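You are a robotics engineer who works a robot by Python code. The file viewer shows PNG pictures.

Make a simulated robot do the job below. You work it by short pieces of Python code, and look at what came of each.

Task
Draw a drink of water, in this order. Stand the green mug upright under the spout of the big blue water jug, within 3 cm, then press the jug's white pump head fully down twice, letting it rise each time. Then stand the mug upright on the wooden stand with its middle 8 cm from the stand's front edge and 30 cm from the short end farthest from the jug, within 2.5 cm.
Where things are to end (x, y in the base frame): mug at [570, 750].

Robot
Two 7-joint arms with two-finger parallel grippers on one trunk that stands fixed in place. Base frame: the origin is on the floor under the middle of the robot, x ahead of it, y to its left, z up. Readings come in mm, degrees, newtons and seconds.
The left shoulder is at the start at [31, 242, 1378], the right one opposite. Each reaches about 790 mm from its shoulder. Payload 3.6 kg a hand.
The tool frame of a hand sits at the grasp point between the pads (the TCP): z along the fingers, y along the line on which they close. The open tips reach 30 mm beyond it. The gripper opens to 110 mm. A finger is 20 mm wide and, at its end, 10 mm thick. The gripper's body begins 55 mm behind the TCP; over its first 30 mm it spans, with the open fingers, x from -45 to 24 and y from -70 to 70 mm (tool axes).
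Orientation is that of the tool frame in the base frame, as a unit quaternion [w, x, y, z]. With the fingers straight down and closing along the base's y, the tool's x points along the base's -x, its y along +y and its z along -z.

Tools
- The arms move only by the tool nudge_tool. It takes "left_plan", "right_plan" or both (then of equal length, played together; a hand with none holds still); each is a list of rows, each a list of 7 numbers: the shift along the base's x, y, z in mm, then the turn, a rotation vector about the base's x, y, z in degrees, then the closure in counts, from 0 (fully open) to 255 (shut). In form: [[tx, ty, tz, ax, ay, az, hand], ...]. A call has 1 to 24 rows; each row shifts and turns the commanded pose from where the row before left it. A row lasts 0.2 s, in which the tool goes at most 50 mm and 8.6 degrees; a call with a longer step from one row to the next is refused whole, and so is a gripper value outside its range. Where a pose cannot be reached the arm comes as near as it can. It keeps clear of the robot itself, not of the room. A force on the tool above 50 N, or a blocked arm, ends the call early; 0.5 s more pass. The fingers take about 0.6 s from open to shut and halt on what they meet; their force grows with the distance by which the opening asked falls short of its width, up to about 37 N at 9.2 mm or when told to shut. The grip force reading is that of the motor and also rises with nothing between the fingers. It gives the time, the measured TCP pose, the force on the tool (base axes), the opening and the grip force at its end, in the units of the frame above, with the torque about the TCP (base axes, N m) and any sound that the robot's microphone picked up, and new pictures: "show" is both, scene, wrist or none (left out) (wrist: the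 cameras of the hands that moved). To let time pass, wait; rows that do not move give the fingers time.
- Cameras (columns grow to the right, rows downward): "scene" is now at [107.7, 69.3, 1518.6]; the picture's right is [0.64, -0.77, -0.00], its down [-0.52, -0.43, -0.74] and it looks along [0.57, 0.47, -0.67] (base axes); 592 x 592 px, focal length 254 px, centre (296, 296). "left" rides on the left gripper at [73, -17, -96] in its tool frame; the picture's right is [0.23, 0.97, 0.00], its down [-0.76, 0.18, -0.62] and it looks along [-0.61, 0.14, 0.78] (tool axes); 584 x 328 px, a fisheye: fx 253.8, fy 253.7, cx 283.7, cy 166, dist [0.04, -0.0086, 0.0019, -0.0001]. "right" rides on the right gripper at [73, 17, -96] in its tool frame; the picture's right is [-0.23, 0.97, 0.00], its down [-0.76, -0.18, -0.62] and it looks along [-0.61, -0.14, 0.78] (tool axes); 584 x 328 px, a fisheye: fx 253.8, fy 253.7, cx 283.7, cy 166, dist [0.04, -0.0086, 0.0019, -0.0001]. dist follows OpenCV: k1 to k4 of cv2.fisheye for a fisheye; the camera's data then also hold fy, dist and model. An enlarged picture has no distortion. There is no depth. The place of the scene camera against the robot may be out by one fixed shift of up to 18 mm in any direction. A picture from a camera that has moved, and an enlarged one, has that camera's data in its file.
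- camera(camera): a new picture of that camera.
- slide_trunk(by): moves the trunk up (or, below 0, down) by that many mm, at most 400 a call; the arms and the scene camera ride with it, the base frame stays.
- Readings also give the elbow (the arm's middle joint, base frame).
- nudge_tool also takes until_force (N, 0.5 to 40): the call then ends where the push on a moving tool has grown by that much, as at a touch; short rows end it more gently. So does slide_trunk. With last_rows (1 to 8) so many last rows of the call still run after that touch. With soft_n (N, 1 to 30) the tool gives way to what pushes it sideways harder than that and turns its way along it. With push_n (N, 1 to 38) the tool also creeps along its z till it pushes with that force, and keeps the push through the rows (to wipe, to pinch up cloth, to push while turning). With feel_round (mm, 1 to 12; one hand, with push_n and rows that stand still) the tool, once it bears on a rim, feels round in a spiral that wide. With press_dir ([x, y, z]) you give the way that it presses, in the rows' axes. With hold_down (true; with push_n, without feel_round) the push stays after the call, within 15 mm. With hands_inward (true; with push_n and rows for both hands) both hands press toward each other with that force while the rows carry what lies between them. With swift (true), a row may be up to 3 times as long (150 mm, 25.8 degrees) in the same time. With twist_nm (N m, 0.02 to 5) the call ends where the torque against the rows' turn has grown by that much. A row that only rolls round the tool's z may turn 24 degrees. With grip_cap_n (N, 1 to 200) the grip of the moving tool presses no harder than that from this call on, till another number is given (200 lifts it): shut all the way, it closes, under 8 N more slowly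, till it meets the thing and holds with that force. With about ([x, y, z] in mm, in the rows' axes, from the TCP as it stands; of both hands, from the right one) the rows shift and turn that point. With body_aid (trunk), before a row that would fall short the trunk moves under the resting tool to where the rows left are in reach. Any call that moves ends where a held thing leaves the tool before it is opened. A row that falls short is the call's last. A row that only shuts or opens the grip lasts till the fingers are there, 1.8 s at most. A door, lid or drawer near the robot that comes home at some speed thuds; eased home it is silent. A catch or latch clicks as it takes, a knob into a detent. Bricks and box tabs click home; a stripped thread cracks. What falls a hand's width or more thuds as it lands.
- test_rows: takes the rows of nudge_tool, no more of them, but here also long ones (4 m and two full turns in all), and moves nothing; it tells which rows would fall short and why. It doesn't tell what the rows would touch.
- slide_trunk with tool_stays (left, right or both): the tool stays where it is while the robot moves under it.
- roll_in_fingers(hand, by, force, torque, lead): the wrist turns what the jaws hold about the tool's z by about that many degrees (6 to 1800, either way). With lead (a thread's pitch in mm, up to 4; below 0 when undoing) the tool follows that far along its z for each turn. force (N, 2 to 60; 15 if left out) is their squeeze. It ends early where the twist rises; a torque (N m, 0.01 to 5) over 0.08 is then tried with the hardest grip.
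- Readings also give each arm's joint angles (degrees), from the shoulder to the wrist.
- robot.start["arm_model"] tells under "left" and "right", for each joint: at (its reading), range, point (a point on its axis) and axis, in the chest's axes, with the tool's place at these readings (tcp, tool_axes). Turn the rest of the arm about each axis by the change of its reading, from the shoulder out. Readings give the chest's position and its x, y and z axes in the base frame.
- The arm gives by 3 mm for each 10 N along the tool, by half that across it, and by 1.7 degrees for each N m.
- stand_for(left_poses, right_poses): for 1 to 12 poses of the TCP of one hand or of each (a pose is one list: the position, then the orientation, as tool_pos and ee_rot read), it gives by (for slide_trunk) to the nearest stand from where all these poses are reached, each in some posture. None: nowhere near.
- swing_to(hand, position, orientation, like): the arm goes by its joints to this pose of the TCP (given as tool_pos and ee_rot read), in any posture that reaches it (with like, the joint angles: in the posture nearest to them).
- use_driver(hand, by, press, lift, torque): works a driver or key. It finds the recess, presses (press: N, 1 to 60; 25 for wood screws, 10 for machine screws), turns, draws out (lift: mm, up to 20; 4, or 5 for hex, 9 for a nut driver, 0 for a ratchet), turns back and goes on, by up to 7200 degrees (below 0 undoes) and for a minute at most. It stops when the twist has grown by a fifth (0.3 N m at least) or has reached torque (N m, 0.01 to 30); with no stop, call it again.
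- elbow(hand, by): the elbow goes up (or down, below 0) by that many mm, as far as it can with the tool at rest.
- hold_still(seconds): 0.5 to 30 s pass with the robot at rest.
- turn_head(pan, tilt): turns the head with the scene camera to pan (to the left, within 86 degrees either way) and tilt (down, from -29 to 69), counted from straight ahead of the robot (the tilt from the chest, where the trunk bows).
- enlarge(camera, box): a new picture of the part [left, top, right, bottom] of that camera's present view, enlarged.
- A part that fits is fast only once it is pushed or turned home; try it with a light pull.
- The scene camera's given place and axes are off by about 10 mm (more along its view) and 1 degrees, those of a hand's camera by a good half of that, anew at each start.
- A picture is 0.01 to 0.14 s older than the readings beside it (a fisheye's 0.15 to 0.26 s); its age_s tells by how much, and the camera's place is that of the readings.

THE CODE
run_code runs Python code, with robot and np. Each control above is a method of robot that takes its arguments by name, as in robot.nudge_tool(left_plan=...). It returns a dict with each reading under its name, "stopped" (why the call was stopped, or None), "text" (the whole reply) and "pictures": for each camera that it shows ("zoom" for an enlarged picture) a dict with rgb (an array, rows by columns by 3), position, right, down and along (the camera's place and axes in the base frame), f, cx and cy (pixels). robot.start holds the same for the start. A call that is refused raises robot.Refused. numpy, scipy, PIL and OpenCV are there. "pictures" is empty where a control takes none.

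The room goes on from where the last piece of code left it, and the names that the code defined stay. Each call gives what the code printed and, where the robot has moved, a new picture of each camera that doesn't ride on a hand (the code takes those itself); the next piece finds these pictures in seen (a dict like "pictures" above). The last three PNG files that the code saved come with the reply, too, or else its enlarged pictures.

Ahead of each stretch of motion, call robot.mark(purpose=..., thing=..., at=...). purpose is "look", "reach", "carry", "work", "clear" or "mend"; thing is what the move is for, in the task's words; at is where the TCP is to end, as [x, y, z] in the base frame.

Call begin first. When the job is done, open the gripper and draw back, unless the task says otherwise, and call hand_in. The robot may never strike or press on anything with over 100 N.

Request:
begin()

```text
The code runs in /workdir/runs/start0.
clock: 0.0
left_tool_pos: [366.3, 428.6, 1586.6]
left_ee_rot: [0.0, 0.0, 1.0, -0.001]
left_contact_force: [0.3, -0.3, -0.5]
left_torque: [0.02, 0.0, 0.0]
left_grip_width: 110.0
left_grasp_force: 0.0
left_joint angles: [-10.8, 146.7, 22.2, 58.3, -106.0, 155.1, 112.7]
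left_elbow: [113.7, 404.8, 1630.4]
right_tool_pos: [344.6, 57.5, 1498.5]
right_ee_rot: [-0.001, 0.002, 1.0, 0.001]
right_contact_force: [0.6, 0.0, -0.3]
right_torque: [-0.04, 0.0, -0.02]
right_grip_width: 110.1
right_grasp_force: 0.0
right_joint angles: [138.4, -1.9, -93.0, 67.3, -91.1, 129.4, -153.0]
right_elbow: [246.7, -202.1, 1603.1]
trunk travel left (down, up): [-492.0, 271.0]
chest position: [11.1, -0.3, 1377.9]
chest axes: [[0.9995, -0.0002, -0.0308], [0.0002, 1.0, -0.0002], [0.0308, 0.0002, 0.9995]]
head pan, tilt: [39.8, 42.2]
at 0 s; pictures: scene
```

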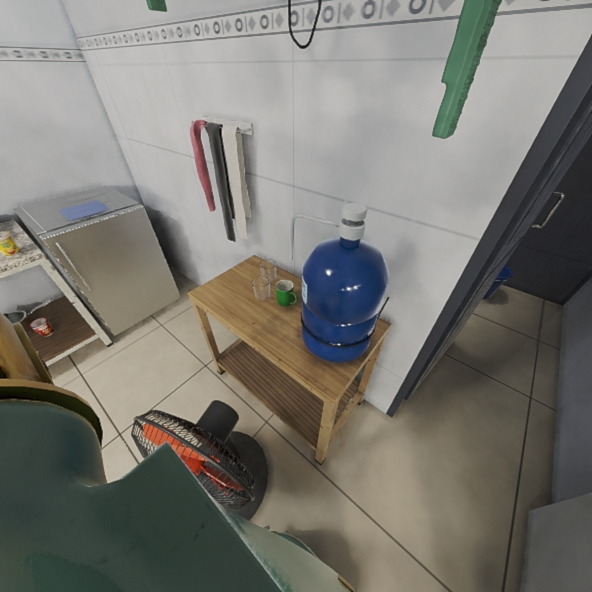

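```python
from PIL import Image
import cv2
s=robot.start
print({k:v for k,v in s.items() if k not in('pictures','text')})
print({k:v for k,v in s['pictures']['scene'].items() if k!='rgb'})
def sv(p,n): Image.fromarray(p['rgb']).save(n+'.png')
z1=robot.enlarge(camera='scene',box=[170,180,410,420])['pictures']['zoom']; sv(z1,'z1')
print({k:v for k,v in z1.items() if k!='rgb'}, z1['rgb'].shape)
l0=robot.camera(camera='left')['pictures']['left']; sv(l0,'l0')
r0=robot.camera(camera='right')['pictures']['right']; sv(r0,'r0')
print({k:v for k,v in l0.items() if k!='rgb'})
print({k:v for k,v in r0.items() if k!='rgb'})
```

```text
{'stopped': None, 'clock': 0.0, 'left_tool_pos': [366.3, 428.6, 1586.6], 'left_ee_rot': [0.0, 0.0, 1.0, -0.001], 'left_contact_force': [0.3, -0.3, -0.5], 'left_torque': [0.02, 0.0, 0.0], 'left_grip_width': 110.0, 'left_grasp_force': 0.0, 'left_joint angles': [-10.8, 146.7, 22.2, 58.3, -106.0, 155.1, 112.7], 'left_elbow': [113.7, 404.8, 1630.4], 'right_tool_pos': [344.6, 57.5, 1498.5], 'right_ee_rot': [-0.001, 0.002, 1.0, 0.001], 'right_contact_force': [0.6, 0.0, -0.3], 'right_torque': [-0.04, 0.0, -0.02], 'right_grip_width': 110.1, 'right_grasp_force': 0.0, 'right_joint angles': [138.4, -1.9, -93.0, 67.3, -91.1, 129.4, -153.0], 'right_elbow': [246.7, -202.1, 1603.1], 'trunk travel left (down, up)': [-492.0, 271.0], 'chest position': [11.1, -0.3, 1377.9], 'chest axes': [[0.9995, -0.0002, -0.0308], [0.0002, 1.0, -0.0002], [0.0308, 0.0002, 0.9995]], 'head pan, tilt': [39.8, 42.2], 'arm_model': {'left': {'at': [-10.77, 146.67, 22.24, 58.32, -105.96, 155.07, 112.73], 'range': [[-66.0, 170.0], [-23.0, 147.0], [-147.0, 147.0], [2.0, 144.0], [-164.0, 164.0], [-164.0, 164.0], [-172.0, 172.0]], 'point': [[19.5, 173.4, 0.3], [19.5, 241.4, 0.3], [34.1, 292.8, 77.1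], [95.8, 403.6, 257.4], [167.0, 423.8, 319.5], [341.0, 427.6, 409.2], [342.8, 427.6, 354.2]], 'axis': [[0.0, -1.0, -0.0002], [0.9825, 0.0, -0.1865], [-0.1558, -0.5493, -0.821], [0.2771, 0.7735, -0.5701], [-0.8886, -0.0193, -0.4582], [-0.8147, 0.3337, 0.4743], [-0.0318, 0.0007, 0.9995]], 'slides': [False, False, False, False, False, False, False], 'tcp': [347.1, 427.5, 219.3], 'tool_axes': [[-0.9995, -0.0016, -0.0317], [-0.0016, 1.0, -0.0007], [0.0318, -0.0007, -0.9995]]}, 'right': {'at': [138.45, -1.86, -92.95, 67.29, -91.09, 129.37, -153.03], 'range': [[-66.0, 170.0], [-23.0, 147.0], [-147.0, 147.0], [2.0, 144.0], [-164.0, 164.0], [-164.0, 164.0], [-172.0, 172.0]], 'point': [[19.5, -174.0, 0.2], [19.5, -242.0, 0.2], [81.5, -239.0, 70.2], [226.8, -202.8, 231.9], [269.4, -127.2, 274.4], [322.6, 55.6, 320.5], [324.3, 55.7, 265.5]], 'axis': [[0.0, -1.0, -0.0002], [0.7486, 0.0001, -0.6631], [0.6627, 0.0322, 0.7482], [-0.7487, 0.0513, 0.6609], [0.2716, 0.9332, 0.2352], [-0.3754, 0.7738, -0.5102], [0.0297, 0.0017, -0.9996]], 'slides': [False, False, False, False, False, False, False], 'tcp': [328.3, 55.9, 130.5], 'tool_axes': [[-0.9996, 0.003, -0.0297], [0.003, 1.0, 0.0018], [0.0297, 0.0017, -0.9996]]}}}
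{'position': array([ 107.7,   69.3, 1518.6]), 'right': array([ 6.393e-01, -7.689e-01, -1.000e-04]), 'down': array([-0.5167, -0.4296, -0.7406]), 'along': array([ 0.5694,  0.4735, -0.672 ]), 'f': 253.9, 'cx': 296.0, 'cy': 296.0, 'age_s': 0.104}
{'position': array([ 107.7,   69.3, 1518.6]), 'right': array([ 6.393e-01, -7.689e-01, -1.000e-04]), 'down': array([-0.5167, -0.4296, -0.7406]), 'along': array([ 0.5694,  0.4735, -0.672 ]), 'f': 626.4, 'cx': 310.8, 'cy': 286.1, 'age_s': 0.104} (592, 592, 3)
{'position': array([ 292.6,  411.6, 1682.4]), 'right': array([-0.2288,  0.9734, -0.0012]), 'down': array([0.7606, 0.1795, 0.6239]), 'along': array([ 0.6076,  0.1419, -0.7815]), 'f': 253.8, 'cx': 283.7, 'cy': 166.0, 'fy': 253.7, 'dist': array([ 0.04  , -0.0086,  0.0019, -0.0001]), 'model': 'fisheye', 'age_s': 0.197}
{'position': array([ 270.9,   75.5, 1593.5]), 'right': array([0.2299, 0.9732, 0.0016]), 'down': array([ 0.7611, -0.1808,  0.623 ]), 'along': array([ 0.6067, -0.1419, -0.7823]), 'f': 253.8, 'cx': 283.7, 'cy': 166.0, 'fy': 253.7, 'dist': array([ 0.04  , -0.0086,  0.0019, -0.0001]), 'model': 'fisheye', 'age_s': 0.202}
at 0 s; pictures: z1.png, l0.png, r0.png
```

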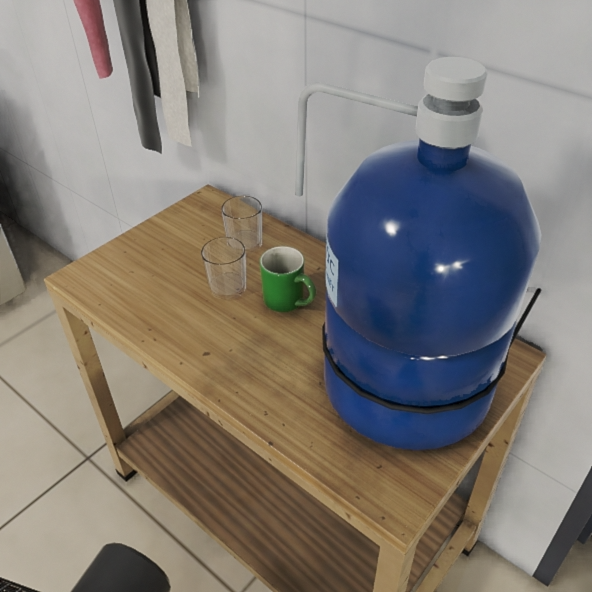

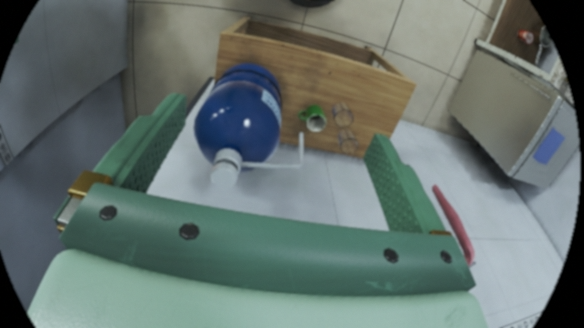

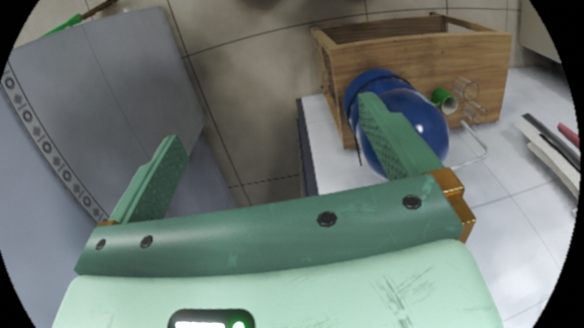

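```python
def zoom(cam,box,n):
    p=robot.enlarge(camera=cam,box=box)['pictures']['zoom']; sv(p,n); print(n,{k:v for k,v in p.items() if k!='rgb'},p['rgb'].shape); return p
zl1=zoom('left',[195,10,425,200],'zl1')
zr1=zoom('right',[310,0,530,190],'zr1')
zs2=zoom('scene',[235,235,320,320],'zs2')
```

```text
zl1 {'position': array([ 292.6,  411.6, 1682.4]), 'right': array([-0.2288,  0.9734, -0.0012]), 'down': array([0.7606, 0.1795, 0.6239]), 'along': array([ 0.6076,  0.1419, -0.7815]), 'f': 522.1, 'cx': 215.0, 'cy': 456.7, 'age_s': 0.197} (584, 584, 3)
zr1 {'position': array([ 270.9,   75.5, 1593.5]), 'right': array([0.2299, 0.9732, 0.0016]), 'down': array([ 0.7611, -0.1808,  0.623 ]), 'along': array([ 0.6067, -0.1419, -0.7823]), 'f': 256.2, 'cx': 34.4, 'cy': 549.3, 'age_s': 0.202} (584, 584, 3)
zs2 {'position': array([ 107.7,   69.3, 1518.6]), 'right': array([ 6.393e-01, -7.689e-01, -1.000e-04]), 'down': array([-0.5167, -0.4296, -0.7406]), 'along': array([ 0.5694,  0.4735, -0.672 ]), 'f': 1768.6, 'cx': 424.8, 'cy': 424.8, 'age_s': 0.104} (592, 592, 3)
at 0 s; pictures: zl1.png, zr1.png, zs2.png
```

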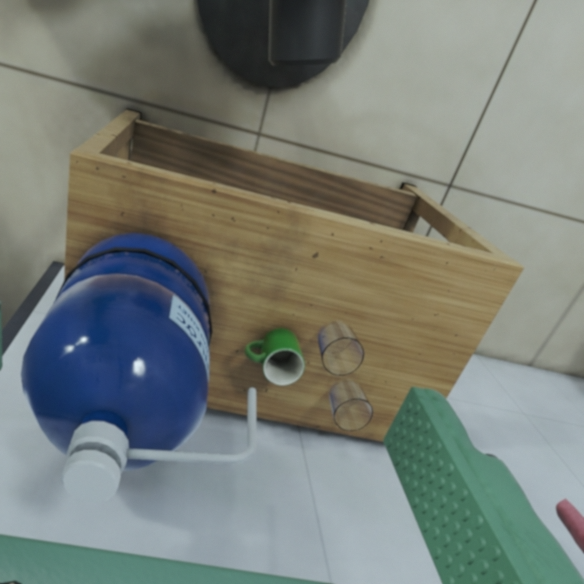

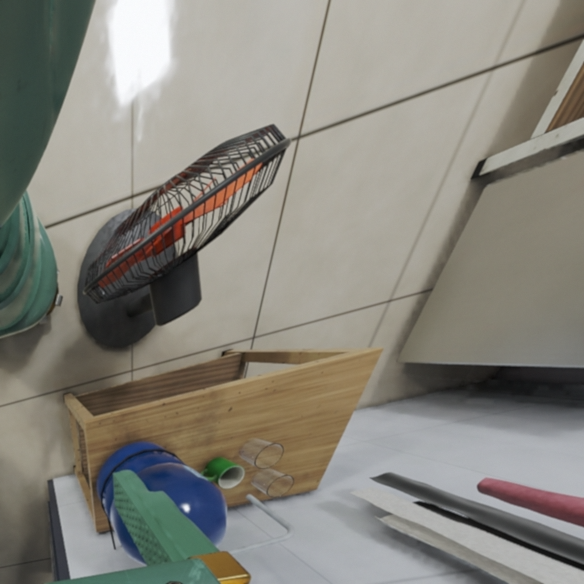

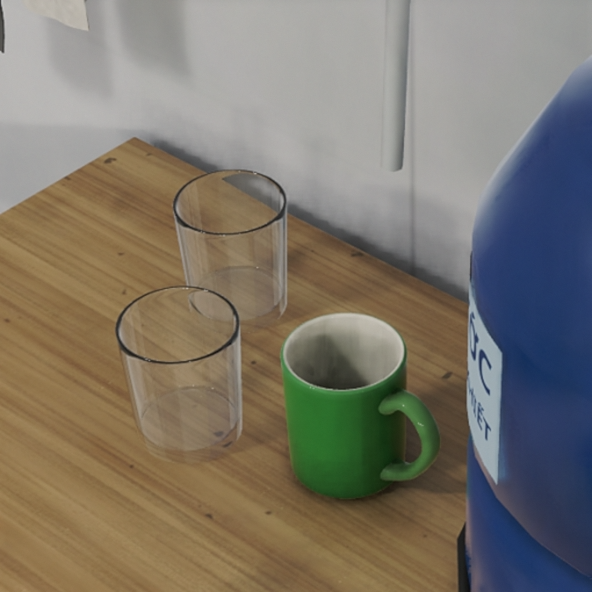

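```python
np.set_printoptions(precision=1,suppress=True,linewidth=150)
def ray(p,u,v):
    x=(u-p['cx'])/p['f']; y=(v-p['cy'])/p.get('fy',p['f'])
    if p.get('model')=='fisheye':
        K=np.array([[p['f'],0,p['cx']],[0,p['fy'],p['cy']],[0,0,1]])
        x,y=cv2.fisheye.undistortPoints(np.array([[[u,v]]],float),K,np.array(p['dist']))[0,0]
    d=np.array(p['right'])*x+np.array(p['down'])*y+np.array(p['along'])
    return np.array(p['position'],float),d/np.linalg.norm(d)
def tri(*obs):
    A=np.zeros((3,3));b=np.zeros(3);R=[]
    for p,u,v in obs:
        o,d=ray(p,u,v);M=np.eye(3)-np.outer(d,d);A+=M;b+=M@o;R.append((o,M))
    X=np.linalg.solve(A,b)
    return X,np.array([np.linalg.norm(M@(X-o)) for o,M in R])
def onz(p,u,v,z):
    o,d=ray(p,u,v);return o+d*(z-o[2])/d[2]
def proj(p,X):
    X=np.atleast_2d(np.array(X,float))-p['position']
    c=np.stack([X@p['right'],X@p['down'],X@p['along']],1)
    if p.get('model')=='fisheye':
        r=np.hypot(c[:,0],c[:,1]);th=np.arctan2(r,c[:,2]);k=p['dist']
        td=th*(1+k[0]*th**2+k[1]*th**4+k[2]*th**6+k[3]*th**8)
        return np.stack([p['cx']+p['f']*td*c[:,0]/r,p['cy']+p['fy']*td*c[:,1]/r],1)
    return np.stack([p['cx']+p['f']*c[:,0]/c[:,2],p['cy']+p['f']*c[:,1]/c[:,2]],1)
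print('front-left',tri((z1,45,279),(zl1,523,268),(zr1,383,348)))
print('front-right',tri((z1,408,549),(zl1,70,153),(zr1,83,424)))
print('back-left',tri((z1,208,184),(zr1,317,490)))
print('back-right',tri((z1,546,352),(zr1,98,532)))
print('mug rim',tri((z1,282,260),(zl1,283.5,367),(zr1,231,477)))
print('spout tip',tri((z1,299.5,194),(zl1,252,390),(zr1,249,497)))
print('spout bend',tri((z1,308,92),(zl1,248,455),(zr1,289,535)))
print('pump top',tri((z1,456,69),(zl1,91,483)))
print('glass1',tri((z1,223.5,250.5),(zl1,343,356),(zr1,268,455)))
print('glass2',tri((z1,242,207),(zl1,353,414),(zr1,280,486)))
zl2=zoom('left',[285,90,365,170],'zl2')
zl3=zoom('left',[195,125,275,205],'zl3')
zs3=zoom('scene',[285,190,385,290],'zs3')
```

```text
front-left (array([ 493.1, 1055.6,  681.9]), array([19.8,  4.9, 23.6]))
front-right (array([499.7, 203.8, 670.7]), array([15.6,  5. , 18.5]))
back-left (array([ 944.6, 1063.4,  678.6]), array([20.3, 20.3]))
back-right (array([927.6, 208.2, 706.7]), array([12.5, 12.5]))
mug rim (array([746.9, 650.3, 786.2]), array([16.9,  4. , 19.6]))
spout tip (array([689.5, 559.3, 998.2]), array([14.4,  4.2, 16.7]))
spout bend (array([ 695.3,  546.3, 1154.9]), array([15.9,  4.8, 18.2]))
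pump top (array([ 703.5,  364.5, 1242.6]), array([0.1, 0.1]))
glass1 (array([700.5, 754.2, 780.7]), array([17.9,  4.5, 21.2]))
glass2 (array([822. , 825. , 782.1]), array([17.4,  5.4, 20.8]))
zl2 {'position': array([ 292.6,  411.6, 1682.4]), 'right': array([-0.2,  1. , -0. ]), 'down': array([0.8, 0.2, 0.6]), 'along': array([ 0.6,  0.1, -0.8]), 'f': 1743.5, 'cx': -8.7, 'cy': 554.7, 'age_s': 0.197} (584, 584, 3)
zl3 {'position': array([ 292.6,  411.6, 1682.4]), 'right': array([-0.2,  1. , -0. ]), 'down': array([0.8, 0.2, 0.6]), 'along': array([ 0.6,  0.1, -0.8]), 'f': 1764.3, 'cx': 644.6, 'cy': 299.2, 'age_s': 0.197} (584, 584, 3)
zs3 {'position': array([ 107.7,   69.3, 1518.6]), 'right': array([ 0.6, -0.8, -0. ]), 'down': array([-0.5, -0.4, -0.7]), 'along': array([ 0.6,  0.5, -0.7]), 'f': 1503.3, 'cx': 65.1, 'cy': 627.5, 'age_s': 0.104} (592, 592, 3)
at 0 s; pictures: zl2.png, zl3.png, zs3.png
```

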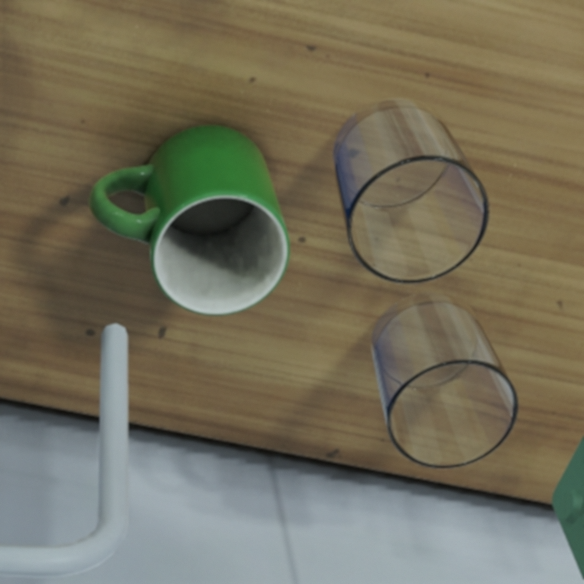

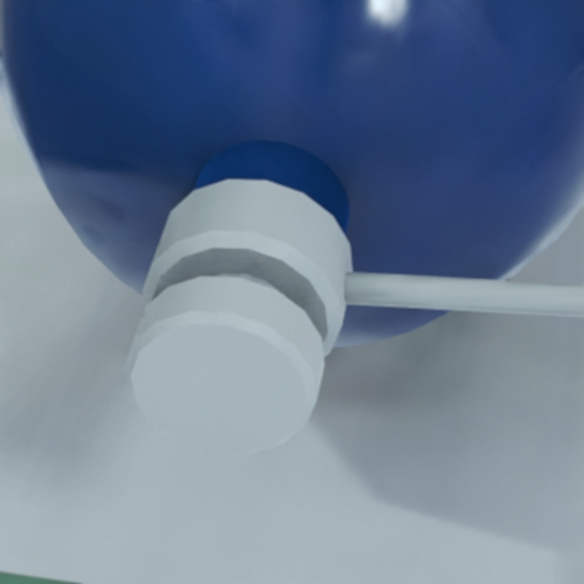

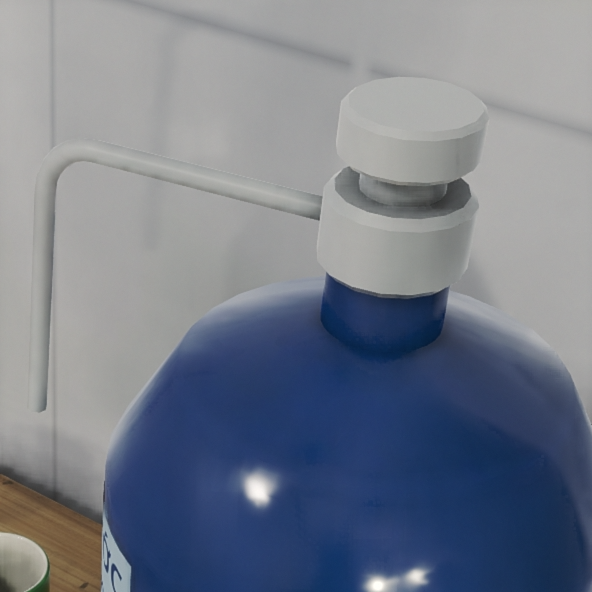

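```python
np.set_printoptions(precision=3,suppress=True,linewidth=150)
from PIL import ImageDraw
s0=robot.start['pictures']['scene']
def zat(cam,base,X,half):
    u,v=proj(base,X)[0]
    H,W=base['rgb'].shape[:2]
    l=int(np.clip(u-half,0,W-2*half));t=int(np.clip(v-half,0,H-2*half))
    return robot.enlarge(camera=cam,box=[l,t,l+2*half,t+2*half])['pictures']['zoom']
def crop(p,X,h=130):
    u,v=proj(p,X)[0]
    l=int(round(u))-h;t=int(round(v))-h
    q=dict(p);q['rgb']=np.array(Image.fromarray(p['rgb']).crop((l,t,l+2*h,t+2*h)));q['cx']=p['cx']-l;q['cy']=p['cy']-t
    return q
def montage(rows,n):
    h,w=rows[0][0]['rgb'].shape[:2]
    im=Image.new('RGB',(w*len(rows[0]),h*len(rows)))
    out=[]
    for i,r in enumerate(rows):
        o=[]
        for j,p in enumerate(r):
            im.paste(Image.fromarray(p['rgb']),(j*w,i*h))
            q=dict(p);q['cx']+=j*w;q['cy']+=i*h;o.append(q)
        out.append(o)
    im.save(n+'.png');return out
cams=[('scene',s0),('left',l0),('right',r0)]
def grid(pts,n):
    return montage([[crop(zat(c,b,X,40),X) for c,b in cams] for X in pts],n)
gA=grid([[493,1055,685],[500,204,680],[928,208,700]],'gA')
gB=grid([[690,559,998],[747,650,786],[700,754,781]],'gB')
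f1=onz(zl1,259,134,0);f2=onz(zl1,450,186,0);print(f1,f2)
f3=onz(zr1,299,137,0);print(f3)
gC=grid([f1,f2,onz(zl1,316,255,690)],'gC')
```

```text
[462.978 574.457   0.   ] [ 460.392 1152.671    0.   ]
[ -69.287 1106.865    0.   ]
at 0 s; pictures: gA.png, gB.png, gC.png
```

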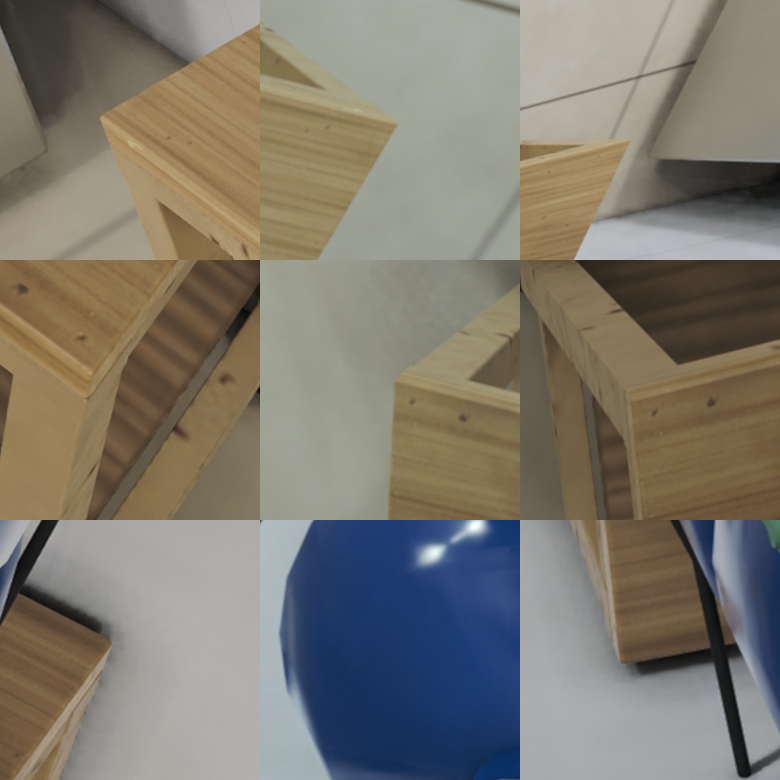

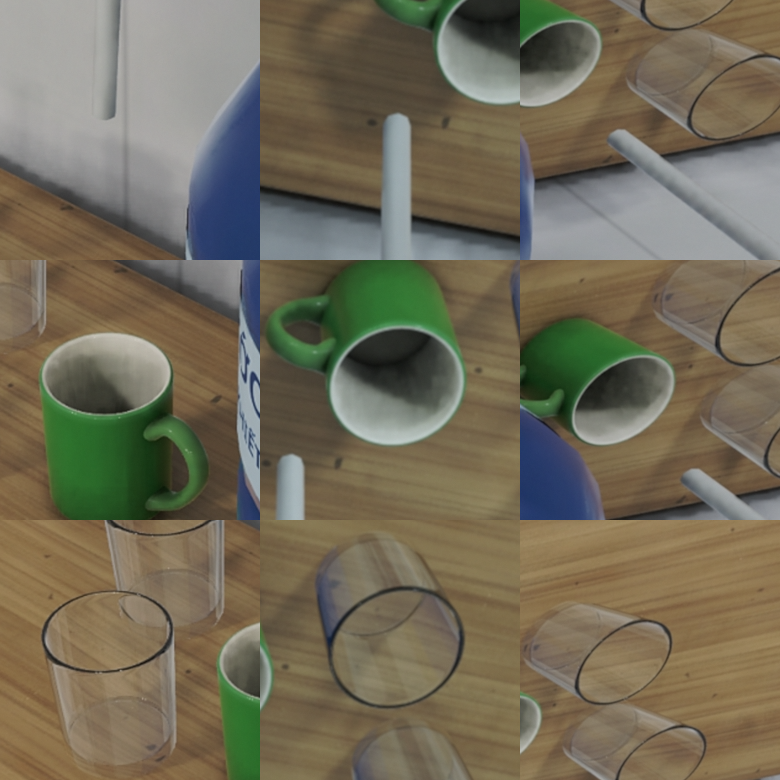

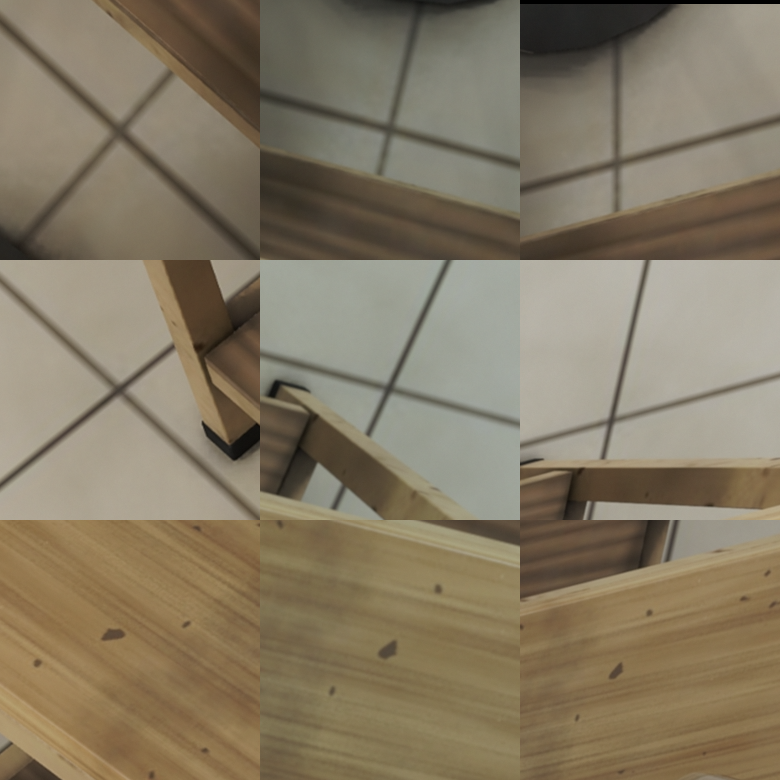

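```python
from scipy.optimize import least_squares
from scipy.spatial.transform import Rotation as Rot
CN=['scene','left','right']
OBS={}
def add(name,row,uvs):
    for c,p,uv in zip(CN,row,uvs):
        if uv is not None: OBS.setdefault(name,[]).append((c,p,uv))
add('T_fl',gA[0],[(101,118),(397.5,125),(629,141)])
add('T_fr',gA[1],[(92.5,376),(395,386),(632,400)])
add('T_k1',gA[1],[(22,289),(463,418),(712,402)])
add('T_br',gA[2],[(111,642),None,(621,663)])
add('spout',gB[0],[(105,115),(397,122),(617,138)])
add('mug',gB[1],[(106.5,373.5),(396.5,385),(623,398.5)])
add('g1',gB[2],[(108,631),(396.5,647),(624,662)])
add('F_1',gC[0],[(120,130),(390,129),(618,162)])
add('F_2',gC[1],[(120,389),(389,390),(612,421)])
add('T_k2',gC[2],[(113,634.5),(388,650),(616,671)])
add('T_k3',gC[2],[(37.5,663),(438,589),(649,613)])
add('pump',[zs3,zl3,None],[(414,104),(223,388),None])
add('T_bl',[zs2,None,zr1],[(134,137),None,(317,490)])
add('g2',[zs2,zl2,gB[0][2]],[(230,202),(452,414),(738,97)])
def corr(p,e):
    B=np.stack([p['right'],p['down'],p['along']],1)
    q=dict(p);q['position']=np.array(p['position'])+B@e[:3]
    B2=B@Rot.from_rotvec(np.radians(e[3:])).as_matrix()
    q['right'],q['down'],q['along']=B2.T
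    return q
SIG={'scene':np.array([12,12,15,.8,.8,.8]),'left':np.array([4,4,5,.45,.45,.45]),'right':np.array([4,4,5,.45,.45,.45])}
def BA(extra=None,verbose=True):
    names=list(OBS)
    X0=[tri(*[(p,*uv) for c,p,uv in OBS[n]])[0] for n in names]
    def res(x):
        E=dict(zip(CN,x[:18].reshape(3,6)));zt=x[18];P=dict(zip(names,x[19:].reshape(-1,3)))
        r=[E[c]/SIG[c] for c in CN]
        for n in names:
            for c,p,uv in OBS[n]:
                r.append((proj(corr(p,E[c]),P[n])[0]-uv)/1.3)
            if n.startswith('T_'): r.append([(P[n][2]-zt)/0.7])
            if n.startswith('F_'): r.append([P[n][2]/1])
        if extra: r.append(extra(P,zt,E))
        return np.concatenate(r)
    sol=least_squares(res,np.r_[np.zeros(18),690,np.ravel(X0)])
    x=sol.x;sd=np.sqrt(np.diag(np.linalg.inv(sol.jac.T@sol.jac)))
    E=dict(zip(CN,x[:18].reshape(3,6)));P=dict(zip(names,x[19:].reshape(-1,3)))
    if verbose:
        print('cost',sol.cost,len(sol.fun)-len(x),'zt',x[18],sd[18]);print(E)
        for n,s_ in zip(names,sd[19:].reshape(-1,3)): print(n,P[n].round(1),s_.round(1))
    return E,P,x[18]
E,P,zt=BA()
```

```text
cost 22.49651104172927 44 zt 694.0256240286977 5.633266512222941
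{'scene': array([10.95 , 14.555, 10.417,  0.385,  0.114,  0.041]), 'left': array([ 0.465, -1.459, -0.269, -0.165, -0.335,  0.245]), 'right': array([ 1.307,  2.024, -2.278,  0.667,  0.777,  0.248])}
T_fl [ 491.6 1048.7  693.7] [7.  7.1 5.6]
T_fr [492.5 207.9 693.6] [5.6 4.4 5.6]
T_k1 [504.1 254.3 694.4] [5.6 4.4 5.7]
T_br [930.5 209.3 694. ] [7.9 5.4 5.7]
spout [689.1 557.8 996.3] [5.6 4.6 5.7]
mug [741.8 646.2 794.4] [6.3 5.3 6. ]
g1 [697.4 749.6 790.5] [6.4 5.5 5.9]
F_1 [468.9 571.1   0.1] [8.7 6.7 1. ]
F_2 [ 469.5 1148.1   -0.1] [9.8 8.4 1. ]
T_k2 [557.3 659.9 694.3] [6.2 5.1 5.7]
T_k3 [515.4 677.3 694.2] [6.1 5.1 5.7]
pump [ 718.7  358.4 1226.9] [5.7 3.9 5.1]
T_bl [ 930.4 1051.4  694. ] [9.6 9.  5.7]
g2 [818.  819.7 789.6] [6.8 6.1 5.9]
at 0 s; pictures: none, as the robot has not moved
```

```python
def C(p,c): return corr(p,E[c])
def circ(c,r,n=72):
    a=np.linspace(0,2*np.pi,n);return np.array(c)+r*np.stack([np.cos(a),np.sin(a),0*a],1)
def draw(p,curves,n):
    im=Image.fromarray(p['rgb']).copy();d=ImageDraw.Draw(im)
    for cv in curves:
        uv=proj(p,cv);d.line([tuple(x) for x in uv],fill=(255,0,0),width=1)
    if n: im.save(n+'.png')
    return im
a=C(zs2,'scene');b=C(zl2,'left')
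for uv in [(280,355),(407,350),(345,313),(343,391)]: print(np.linalg.norm(onz(a,*uv,794.4)-P['mug']))
for uv in [(151,255),(290,255),(220,195),(220,315)]: print(np.linalg.norm(onz(b,*uv,794.4)-P['mug']))
for uv in [(116,328),(240,320)]: print('g',np.linalg.norm(onz(a,*uv,790.5)-P['g1']))
for nm,u1,u2 in [('htop',(389,404),(150,225)),('hbot',(390,472),(146,178)),('hmid',(431,440),(100,203))]:
    X,r=tri((a,*u1),(b,*u2));d=X-P['mug'];print(nm,X,r,np.hypot(*d[:2]),np.degrees(np.arctan2(d[1],d[0])))
jx,jy=P['pump'][:2]
cur=[circ([jx,jy,z],140) for z in(694,800,900,1000)]+[circ(P['pump'],35),circ(P['mug'],39),circ([*P['mug'][:2],694],37),circ([*P['spout'][:2],694],39),circ([570,750,694],39)]
draw(C(z1,'scene'),cur,'o1');draw(C(zl1,'left'),cur,'o2')
print('fan',tri((C(s0,'scene'),133,425),(C(zr1,'right'),282,132)))
```

```text
39.539156462627
40.17643788618492
38.612864541881535
38.397540321419335
39.73191571579494
39.91988980147133
37.45748560241903
40.37105009337378
g 38.87033284822785
g 40.42515000594453
htop [742.346 607.187 772.543] [1.568 1.568] 39.05195284762337 -89.24655121071191
hbot [742.828 608.549 712.48 ] [0.906 0.906] 37.69959865136244 -88.48621439973647
hmid [744.57  577.126 757.004] [0.3 0.3] 69.16308681075745 -87.73176439360437
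fan (array([ 31.914, 697.747, 612.892]), array([0.819, 0.819]))
at 0 s; pictures: o1.png, o2.png
```

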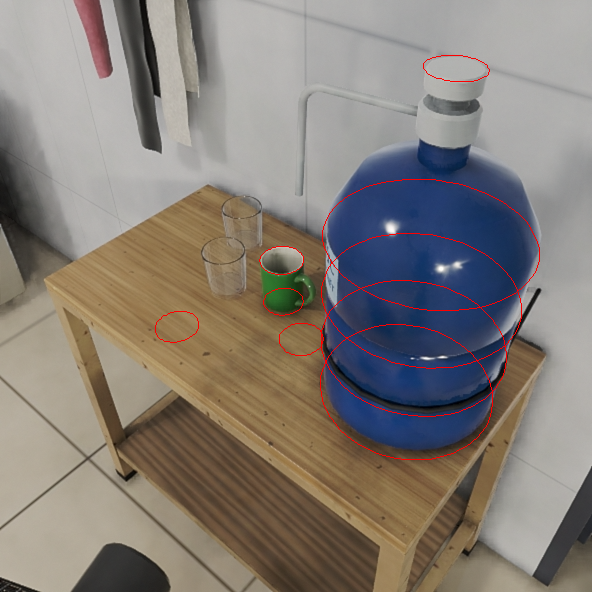

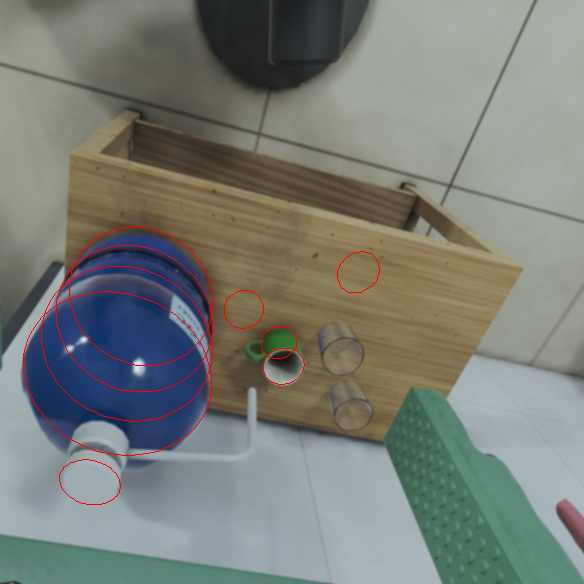

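```python
def Rt(psi,phi,up=False):
    a,b=np.radians([psi,phi])
    z=np.array([np.cos(a)*np.cos(b),np.sin(a)*np.cos(b),-np.sin(b)])
    y=np.array([-np.sin(a),np.cos(a),0])*(-1 if up else 1)
    return np.stack([np.cross(y,z),y,z],1)
def quat(R):
    q=Rot.from_matrix(R).as_quat();return [float(v) for v in (q[3],q[0],q[1],q[2])]
def pose(p,R): return [float(v) for v in p]+quat(R)
r=robot.stand_for(left_poses=[pose([742,646,760],Rt(25,30))]);print(r)
for up in (False,True):
  for phi in (15,30,45,60):
    o=[]
    for psi in (-50,-30,-10,10,30,50,70):
        r=robot.stand_for(left_poses=[pose([742,646,760],Rt(psi,phi,up))]);o.append(r.get('by'))
    o2=[]
    for psi in (-50,-30,-10,10,30,50,70):
        r=robot.stand_for(left_poses=[pose([689,560,760],Rt(psi,phi,up))]);o2.append(r.get('by'))
    print(up,phi,o,o2)
for phi in (0,30,45,60,75,90):
    print('pump',phi,[robot.stand_for(left_poses=[pose([719,358,1280],Rt(10,phi,up)),pose([719,358,1230],Rt(10,phi,up))]).get('by') for up in(False,True)])
```

```text
{'stopped': None, 'text': 'by: -400.0', 'by': -400.0, 'pictures': {}}
False 15 [None, None, None, -400.0, -400.0, -400.0, None] [None, None, -400.0, -400.0, -400.0, -400.0, -400.0]
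False 30 [None, None, None, None, -400.0, -400.0, None] [None, -400.0, -400.0, -400.0, -400.0, -400.0, -400.0]
False 45 [None, None, None, None, None, None, None] [None, -400.0, -400.0, -400.0, -400.0, -400.0, -400.0]
False 60 [None, None, None, None, None, None, None] [None, None, -400.0, -400.0, -400.0, -400.0, -400.0]
True 15 [None, None, None, -400.0, -400.0, -400.0, None] [None, None, -400.0, -400.0, -400.0, -400.0, -400.0]
True 30 [None, None, None, None, -400.0, -400.0, None] [None, -400.0, -400.0, -400.0, -400.0, -400.0, -400.0]
True 45 [None, None, None, None, None, None, None] [None, -400.0, -400.0, -400.0, -400.0, -400.0, -400.0]
True 60 [None, None, None, None, None, None, None] [None, None, -400.0, -400.0, -400.0, -400.0, -400.0]
pump 0 [-200.0, -200.0]
pump 30 [-100.0, -100.0]
pump 45 [-100.0, -100.0]
pump 60 [None, None]
pump 75 [None, None]
pump 90 [None, None]
at 0 s; pictures: scene
```

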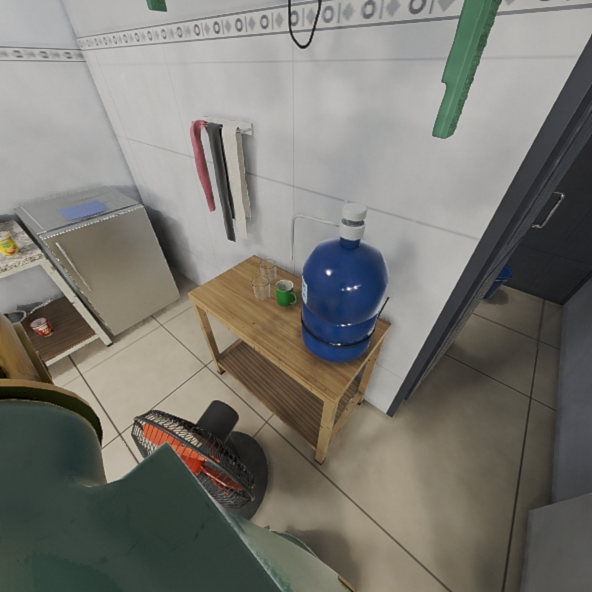

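```python
AM=robot.start['arm_model']['left']
AT=np.array(AM['at']);PT=np.array(AM['point']);AX=np.array(AM['axis']);RG=np.array(AM['range'])
AX=AX/np.linalg.norm(AX,axis=1)[:,None]
print(np.linalg.norm(PT[3]-PT[1]),np.linalg.norm(PT[5]-PT[3]),np.linalg.norm(np.array(AM['tcp'])-PT[5]))
print([round(float(np.degrees(np.arccos(AX[i]@AX[i+1]))),1) for i in range(6)])
import time;t0=time.time()
for z in (600,700,800,900,1000,1100,1200,1300):
    print(z,[robot.stand_for(left_poses=[pose([x,242,z],Rt(0,0))]).get('by') for x in range(740,1041,30)])
print(time.time()-t0)
```

```text
313.41815518568797 289.3825841338763 189.99797367340523
[90.0, 90.0, 90.0, 90.0, 60.0, 60.0]
600 [-400.0, -400.0, None, None, None, None, None, None, None, None, None]
700 [-400.0, -400.0, -400.0, -400.0, None, None, None, None, None, None, None]
800 [-400.0, -400.0, -400.0, -400.0, -400.0, -400.0, None, None, None, None, None]
900 [-300.0, -400.0, -400.0, -400.0, -400.0, -400.0, None, None, None, None, None]
1000 [-300.0, -300.0, -400.0, -400.0, -400.0, -400.0, -400.0, None, None, None, None]
1100 [-200.0, -300.0, -400.0, -400.0, -400.0, -400.0, None, None, None, None, None]
1200 [-200.0, -300.0, -400.0, -400.0, -400.0, None, None, None, None, None, None]
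1300 [-200.0, -200.0, -200.0, None, None, None, None, None, None, None, None]
5.537252187728882
at 0 s; pictures: scene
```

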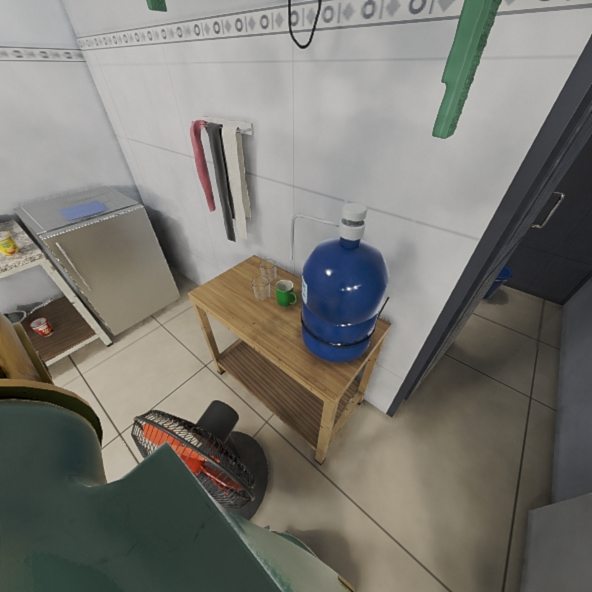

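```python
def show(r):
    global last
    last=r
    print(r['text'])
robot.mark(purpose='reach',thing='green mug',at=[735,640,785])
r=robot.slide_trunk(by=-300);show(r)
```

```text
clock: 4.2
left_tool_pos: [365.2, 428.0, 1286.7]
left_ee_rot: [-0.001, 0.001, 1.0, 0.0]
left_contact_force: [0.4, 0.6, 0.5]
left_torque: [0.03, 0.02, 0.0]
left_grip_width: 110.0
left_grasp_force: 0.1
left_joint angles: [21.8, 146.8, 9.1, 75.3, -97.3, 151.1, 116.6]
left_elbow: [112.8, 410.4, 1339.8]
right_tool_pos: [342.5, 56.7, 1198.4]
right_ee_rot: [0.0, 0.002, 1.0, 0.002]
right_contact_force: [0.2, -0.4, 0.4]
right_torque: [0.0, 0.02, 0.01]
right_grip_width: 110.1
right_grasp_force: 0.0
right_joint angles: [153.7, 1.7, -83.3, 82.3, -86.6, 126.4, -135.7]
right_elbow: [317.4, -225.2, 1307.1]
trunk travel left (down, up): [-192.0, 571.0]
chest position: [94.5, 0.4, 1078.6]
chest axes: [[0.9651, 0.0, -0.2619], [-0.0001, 1.0, -0.0001], [0.2619, 0.0002, 0.9651]]
head pan, tilt: [39.8, 42.2]
at 4 s; pictures: scene
```

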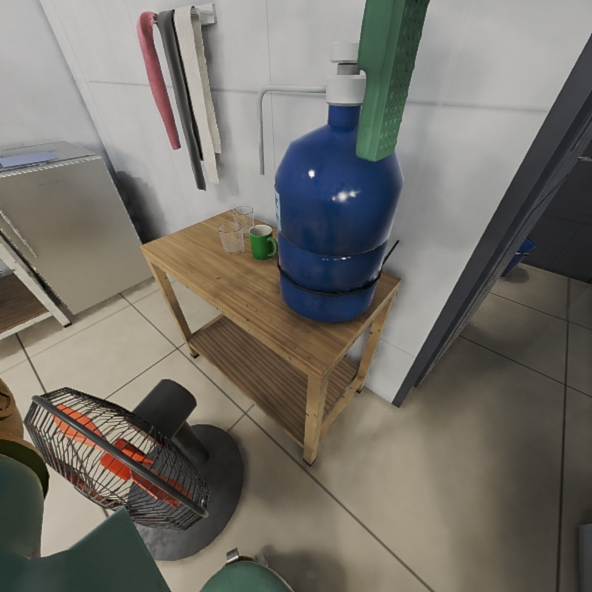

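```python
s1=seen['scene'];print({k:v for k,v in s1.items() if k!='rgb'})
l1=robot.camera(camera='left')['pictures']['left'];r1=robot.camera(camera='right')['pictures']['right']
cams=[('scene',s1),('left',l1),('right',r1)]
def crop2(p,c,X,h=130):
    u,v=proj(C(p,c),X)[0]
    l=int(round(u))-h;t=int(round(v))-h
    q=dict(p);q['rgb']=np.array(Image.fromarray(p['rgb']).crop((l,t,l+2*h,t+2*h)));q['cx']=p['cx']-l;q['cy']=p['cy']-t
    return q
def grid(pts,n,half=45):
    return montage([[crop2(zat(c,C(b,c),X,half),c,X) for c,b in cams] for X in pts],n)
gD=grid([P['spout'],P['mug'],P['T_k2']],'gD')
gE=grid([P['T_fl'],P['T_fr'],P['F_1']],'gE')
Image.fromarray(np.vstack([l1['rgb'],r1['rgb']])).save('lr.png')
for z in (700,800,900,1000,1100,1200):
    print(z,[robot.stand_for(left_poses=[pose([x,242,z],Rt(0,0))]).get('by') for x in range(820,1061,30)])
for phi in (30,40,50,60):
    print(phi,[robot.stand_for(left_poses=[pose([735,640,785],Rt(psi,phi))]).get('by') for psi in (-30,-10,10,40)],[robot.stand_for(left_poses=[pose([681,564,785],Rt(psi,phi))]).get('by') for psi in (-50,-30,-10,10)],robot.stand_for(left_poses=[pose([695,352,1280],Rt(10,phi))]).get('by'))
```

```text
{'position': array([ 214.8,   69.3, 1212.8]), 'right': array([ 0.639, -0.769, -0.   ]), 'down': array([-0.517, -0.43 , -0.74 ]), 'along': array([ 0.569,  0.474, -0.672]), 'f': 253.9, 'cx': 296.0, 'cy': 296.0, 'age_s': 0.11}
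700 [-100.0, -100.0, None, None, None, None, None, None, None]
800 [-100.0, -100.0, -100.0, None, None, None, None, None, None]
900 [-100.0, -100.0, -100.0, -100.0, None, None, None, None, None]
1000 [-100.0, -100.0, -100.0, -100.0, None, None, None, None, None]
1100 [-100.0, -100.0, -100.0, None, None, None, None, None, None]
1200 [-100.0, -100.0, None, None, None, None, None, None, None]
30 [None, None, -100.0, -100.0] [None, -100.0, -100.0, -100.0] 100.0
40 [None, None, None, -100.0] [None, -100.0, -100.0, -100.0] 200.0
50 [None, None, None, None] [None, -100.0, -100.0, -100.0] 200.0
60 [None, None, None, None] [None, None, -100.0, -100.0] None
at 4 s; pictures: scene, gD.png, gE.png, lr.png
```

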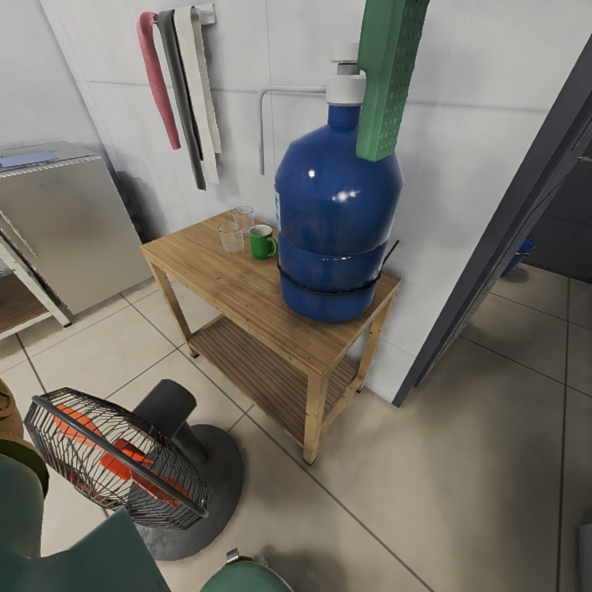

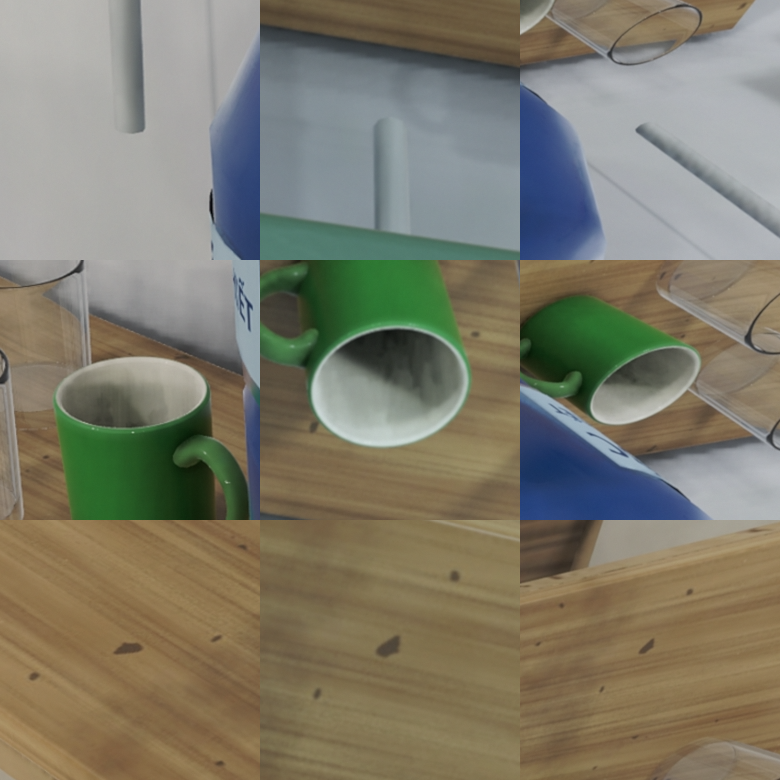

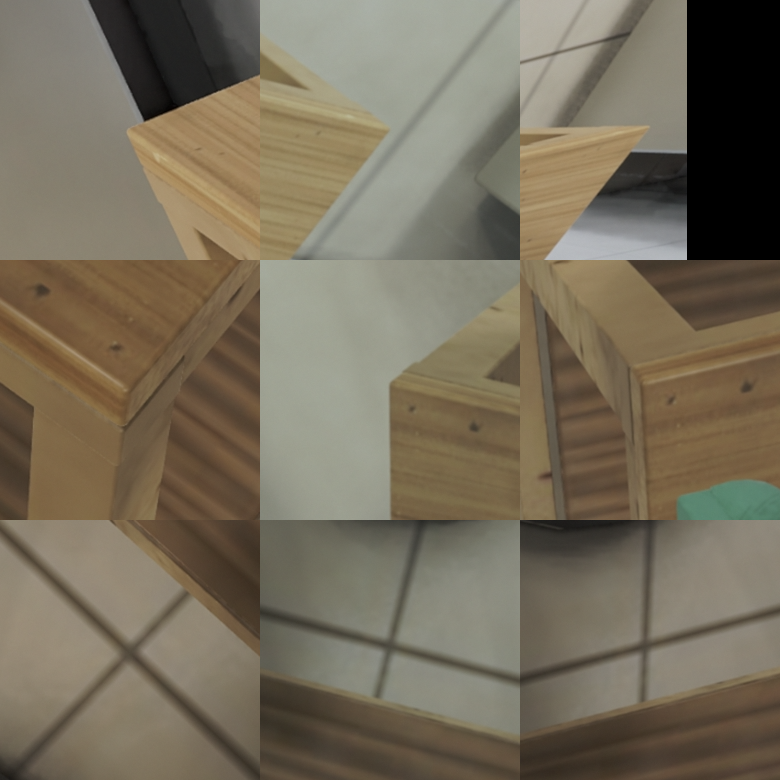

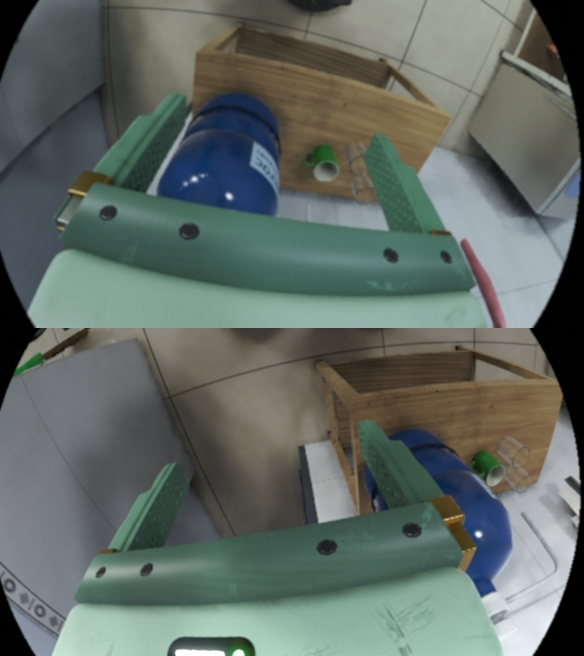

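```python
add('spout',gD[0],[(130.5,129),(390,124),(645,129)])
add('mug',gD[1],[(132,394),(390.5,386),(645,384.5)])
add('T_k2',gD[2],[(129,648.5),(388.5,646.5),(647,646.5)])
add('T_k3',gD[2],[(34,677),(455,576),(689,592)])
add('T_fl',gE[0],[(128,130),(389,130),(649,127)])
add('T_fr',gE[1],[(130,391),(391,388),(641,381)])
add('T_k1',gE[1],[(42,290),(474,427),(747,386)])
add('F_1',gE[2],[(130,654),(391,646),(645,646)])
E,P,zt=BA()
zm=zat('scene',C(s1,'scene'),P['mug']+[0,-15,-45],45)
zm2=zat('left',C(l1,'left'),P['mug']+[0,-15,-45],40)
zp=zat('scene',C(s1,'scene'),P['pump']+[0,0,-45],48)
m=P['mug']
cur=[circ(m,39.7),circ([*m[:2],zt],37)]
draw(C(zm,'scene'),cur,'o1');draw(C(zm2,'left'),cur,'o2');draw(C(zp,'scene'),[circ(P['pump'],35)],'o3')
print('right wall',onz(C(s1,'scene'),553,440,0),onz(C(s1,'scene'),553,570,0), onz(C(r0,'right'),205,125,0),onz(C(r0,'right'),165,8,0))
```

```text
cost 68.86591264028233 92 zt 691.6153403925091 2.7003276931030276
{'scene': array([11.617, 18.29 ,  5.974,  0.25 , -0.041, -0.084]), 'left': array([ 0.268, -1.992, -3.304,  0.109, -0.303, -0.023]), 'right': array([ 2.802,  6.034, -5.929,  0.98 ,  0.554, -0.113])}
T_fl [ 483.2 1046.1  691.3] [4.5 3.6 2.7]
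T_fr [487.6 204.4 690.8] [3.1 2.9 2.7]
T_k1 [499.  250.8 692.4] [3.1 3.  2.7]
T_br [926.2 207.2 691.5] [3.5 3.7 2.8]
spout [685.  557.2 993.8] [3.5 3.2 2.9]
mug [737.8 646.3 788.4] [3.7 3.5 2.9]
g1 [691.6 748.7 786.6] [4.  3.7 3.3]
F_1 [458.4 564.6  -0.3] [3.5 3.3 1. ]
F_2 [ 457.7 1141.2   -0.1] [4.8 4.  1. ]
T_k2 [550.7 657.4 692. ] [3.6 3.2 2.7]
T_k3 [508.6 675.  691.7] [3.6 3.2 2.7]
pump [ 717.6  357.6 1223.9] [3.5 3.3 3.1]
T_bl [ 921.1 1048.3  691.6] [5.  4.6 2.8]
g2 [812.3 819.3 785.3] [4.4 4.  3.4]
right wall [1233.883 -541.29     0.   ] [ 756.901 -565.3      0.   ] [ 977.079 -658.464   -0.   ] [ 117.649 -620.129    0.   ]
at 4 s; pictures: o1.png, o2.png, o3.png
```

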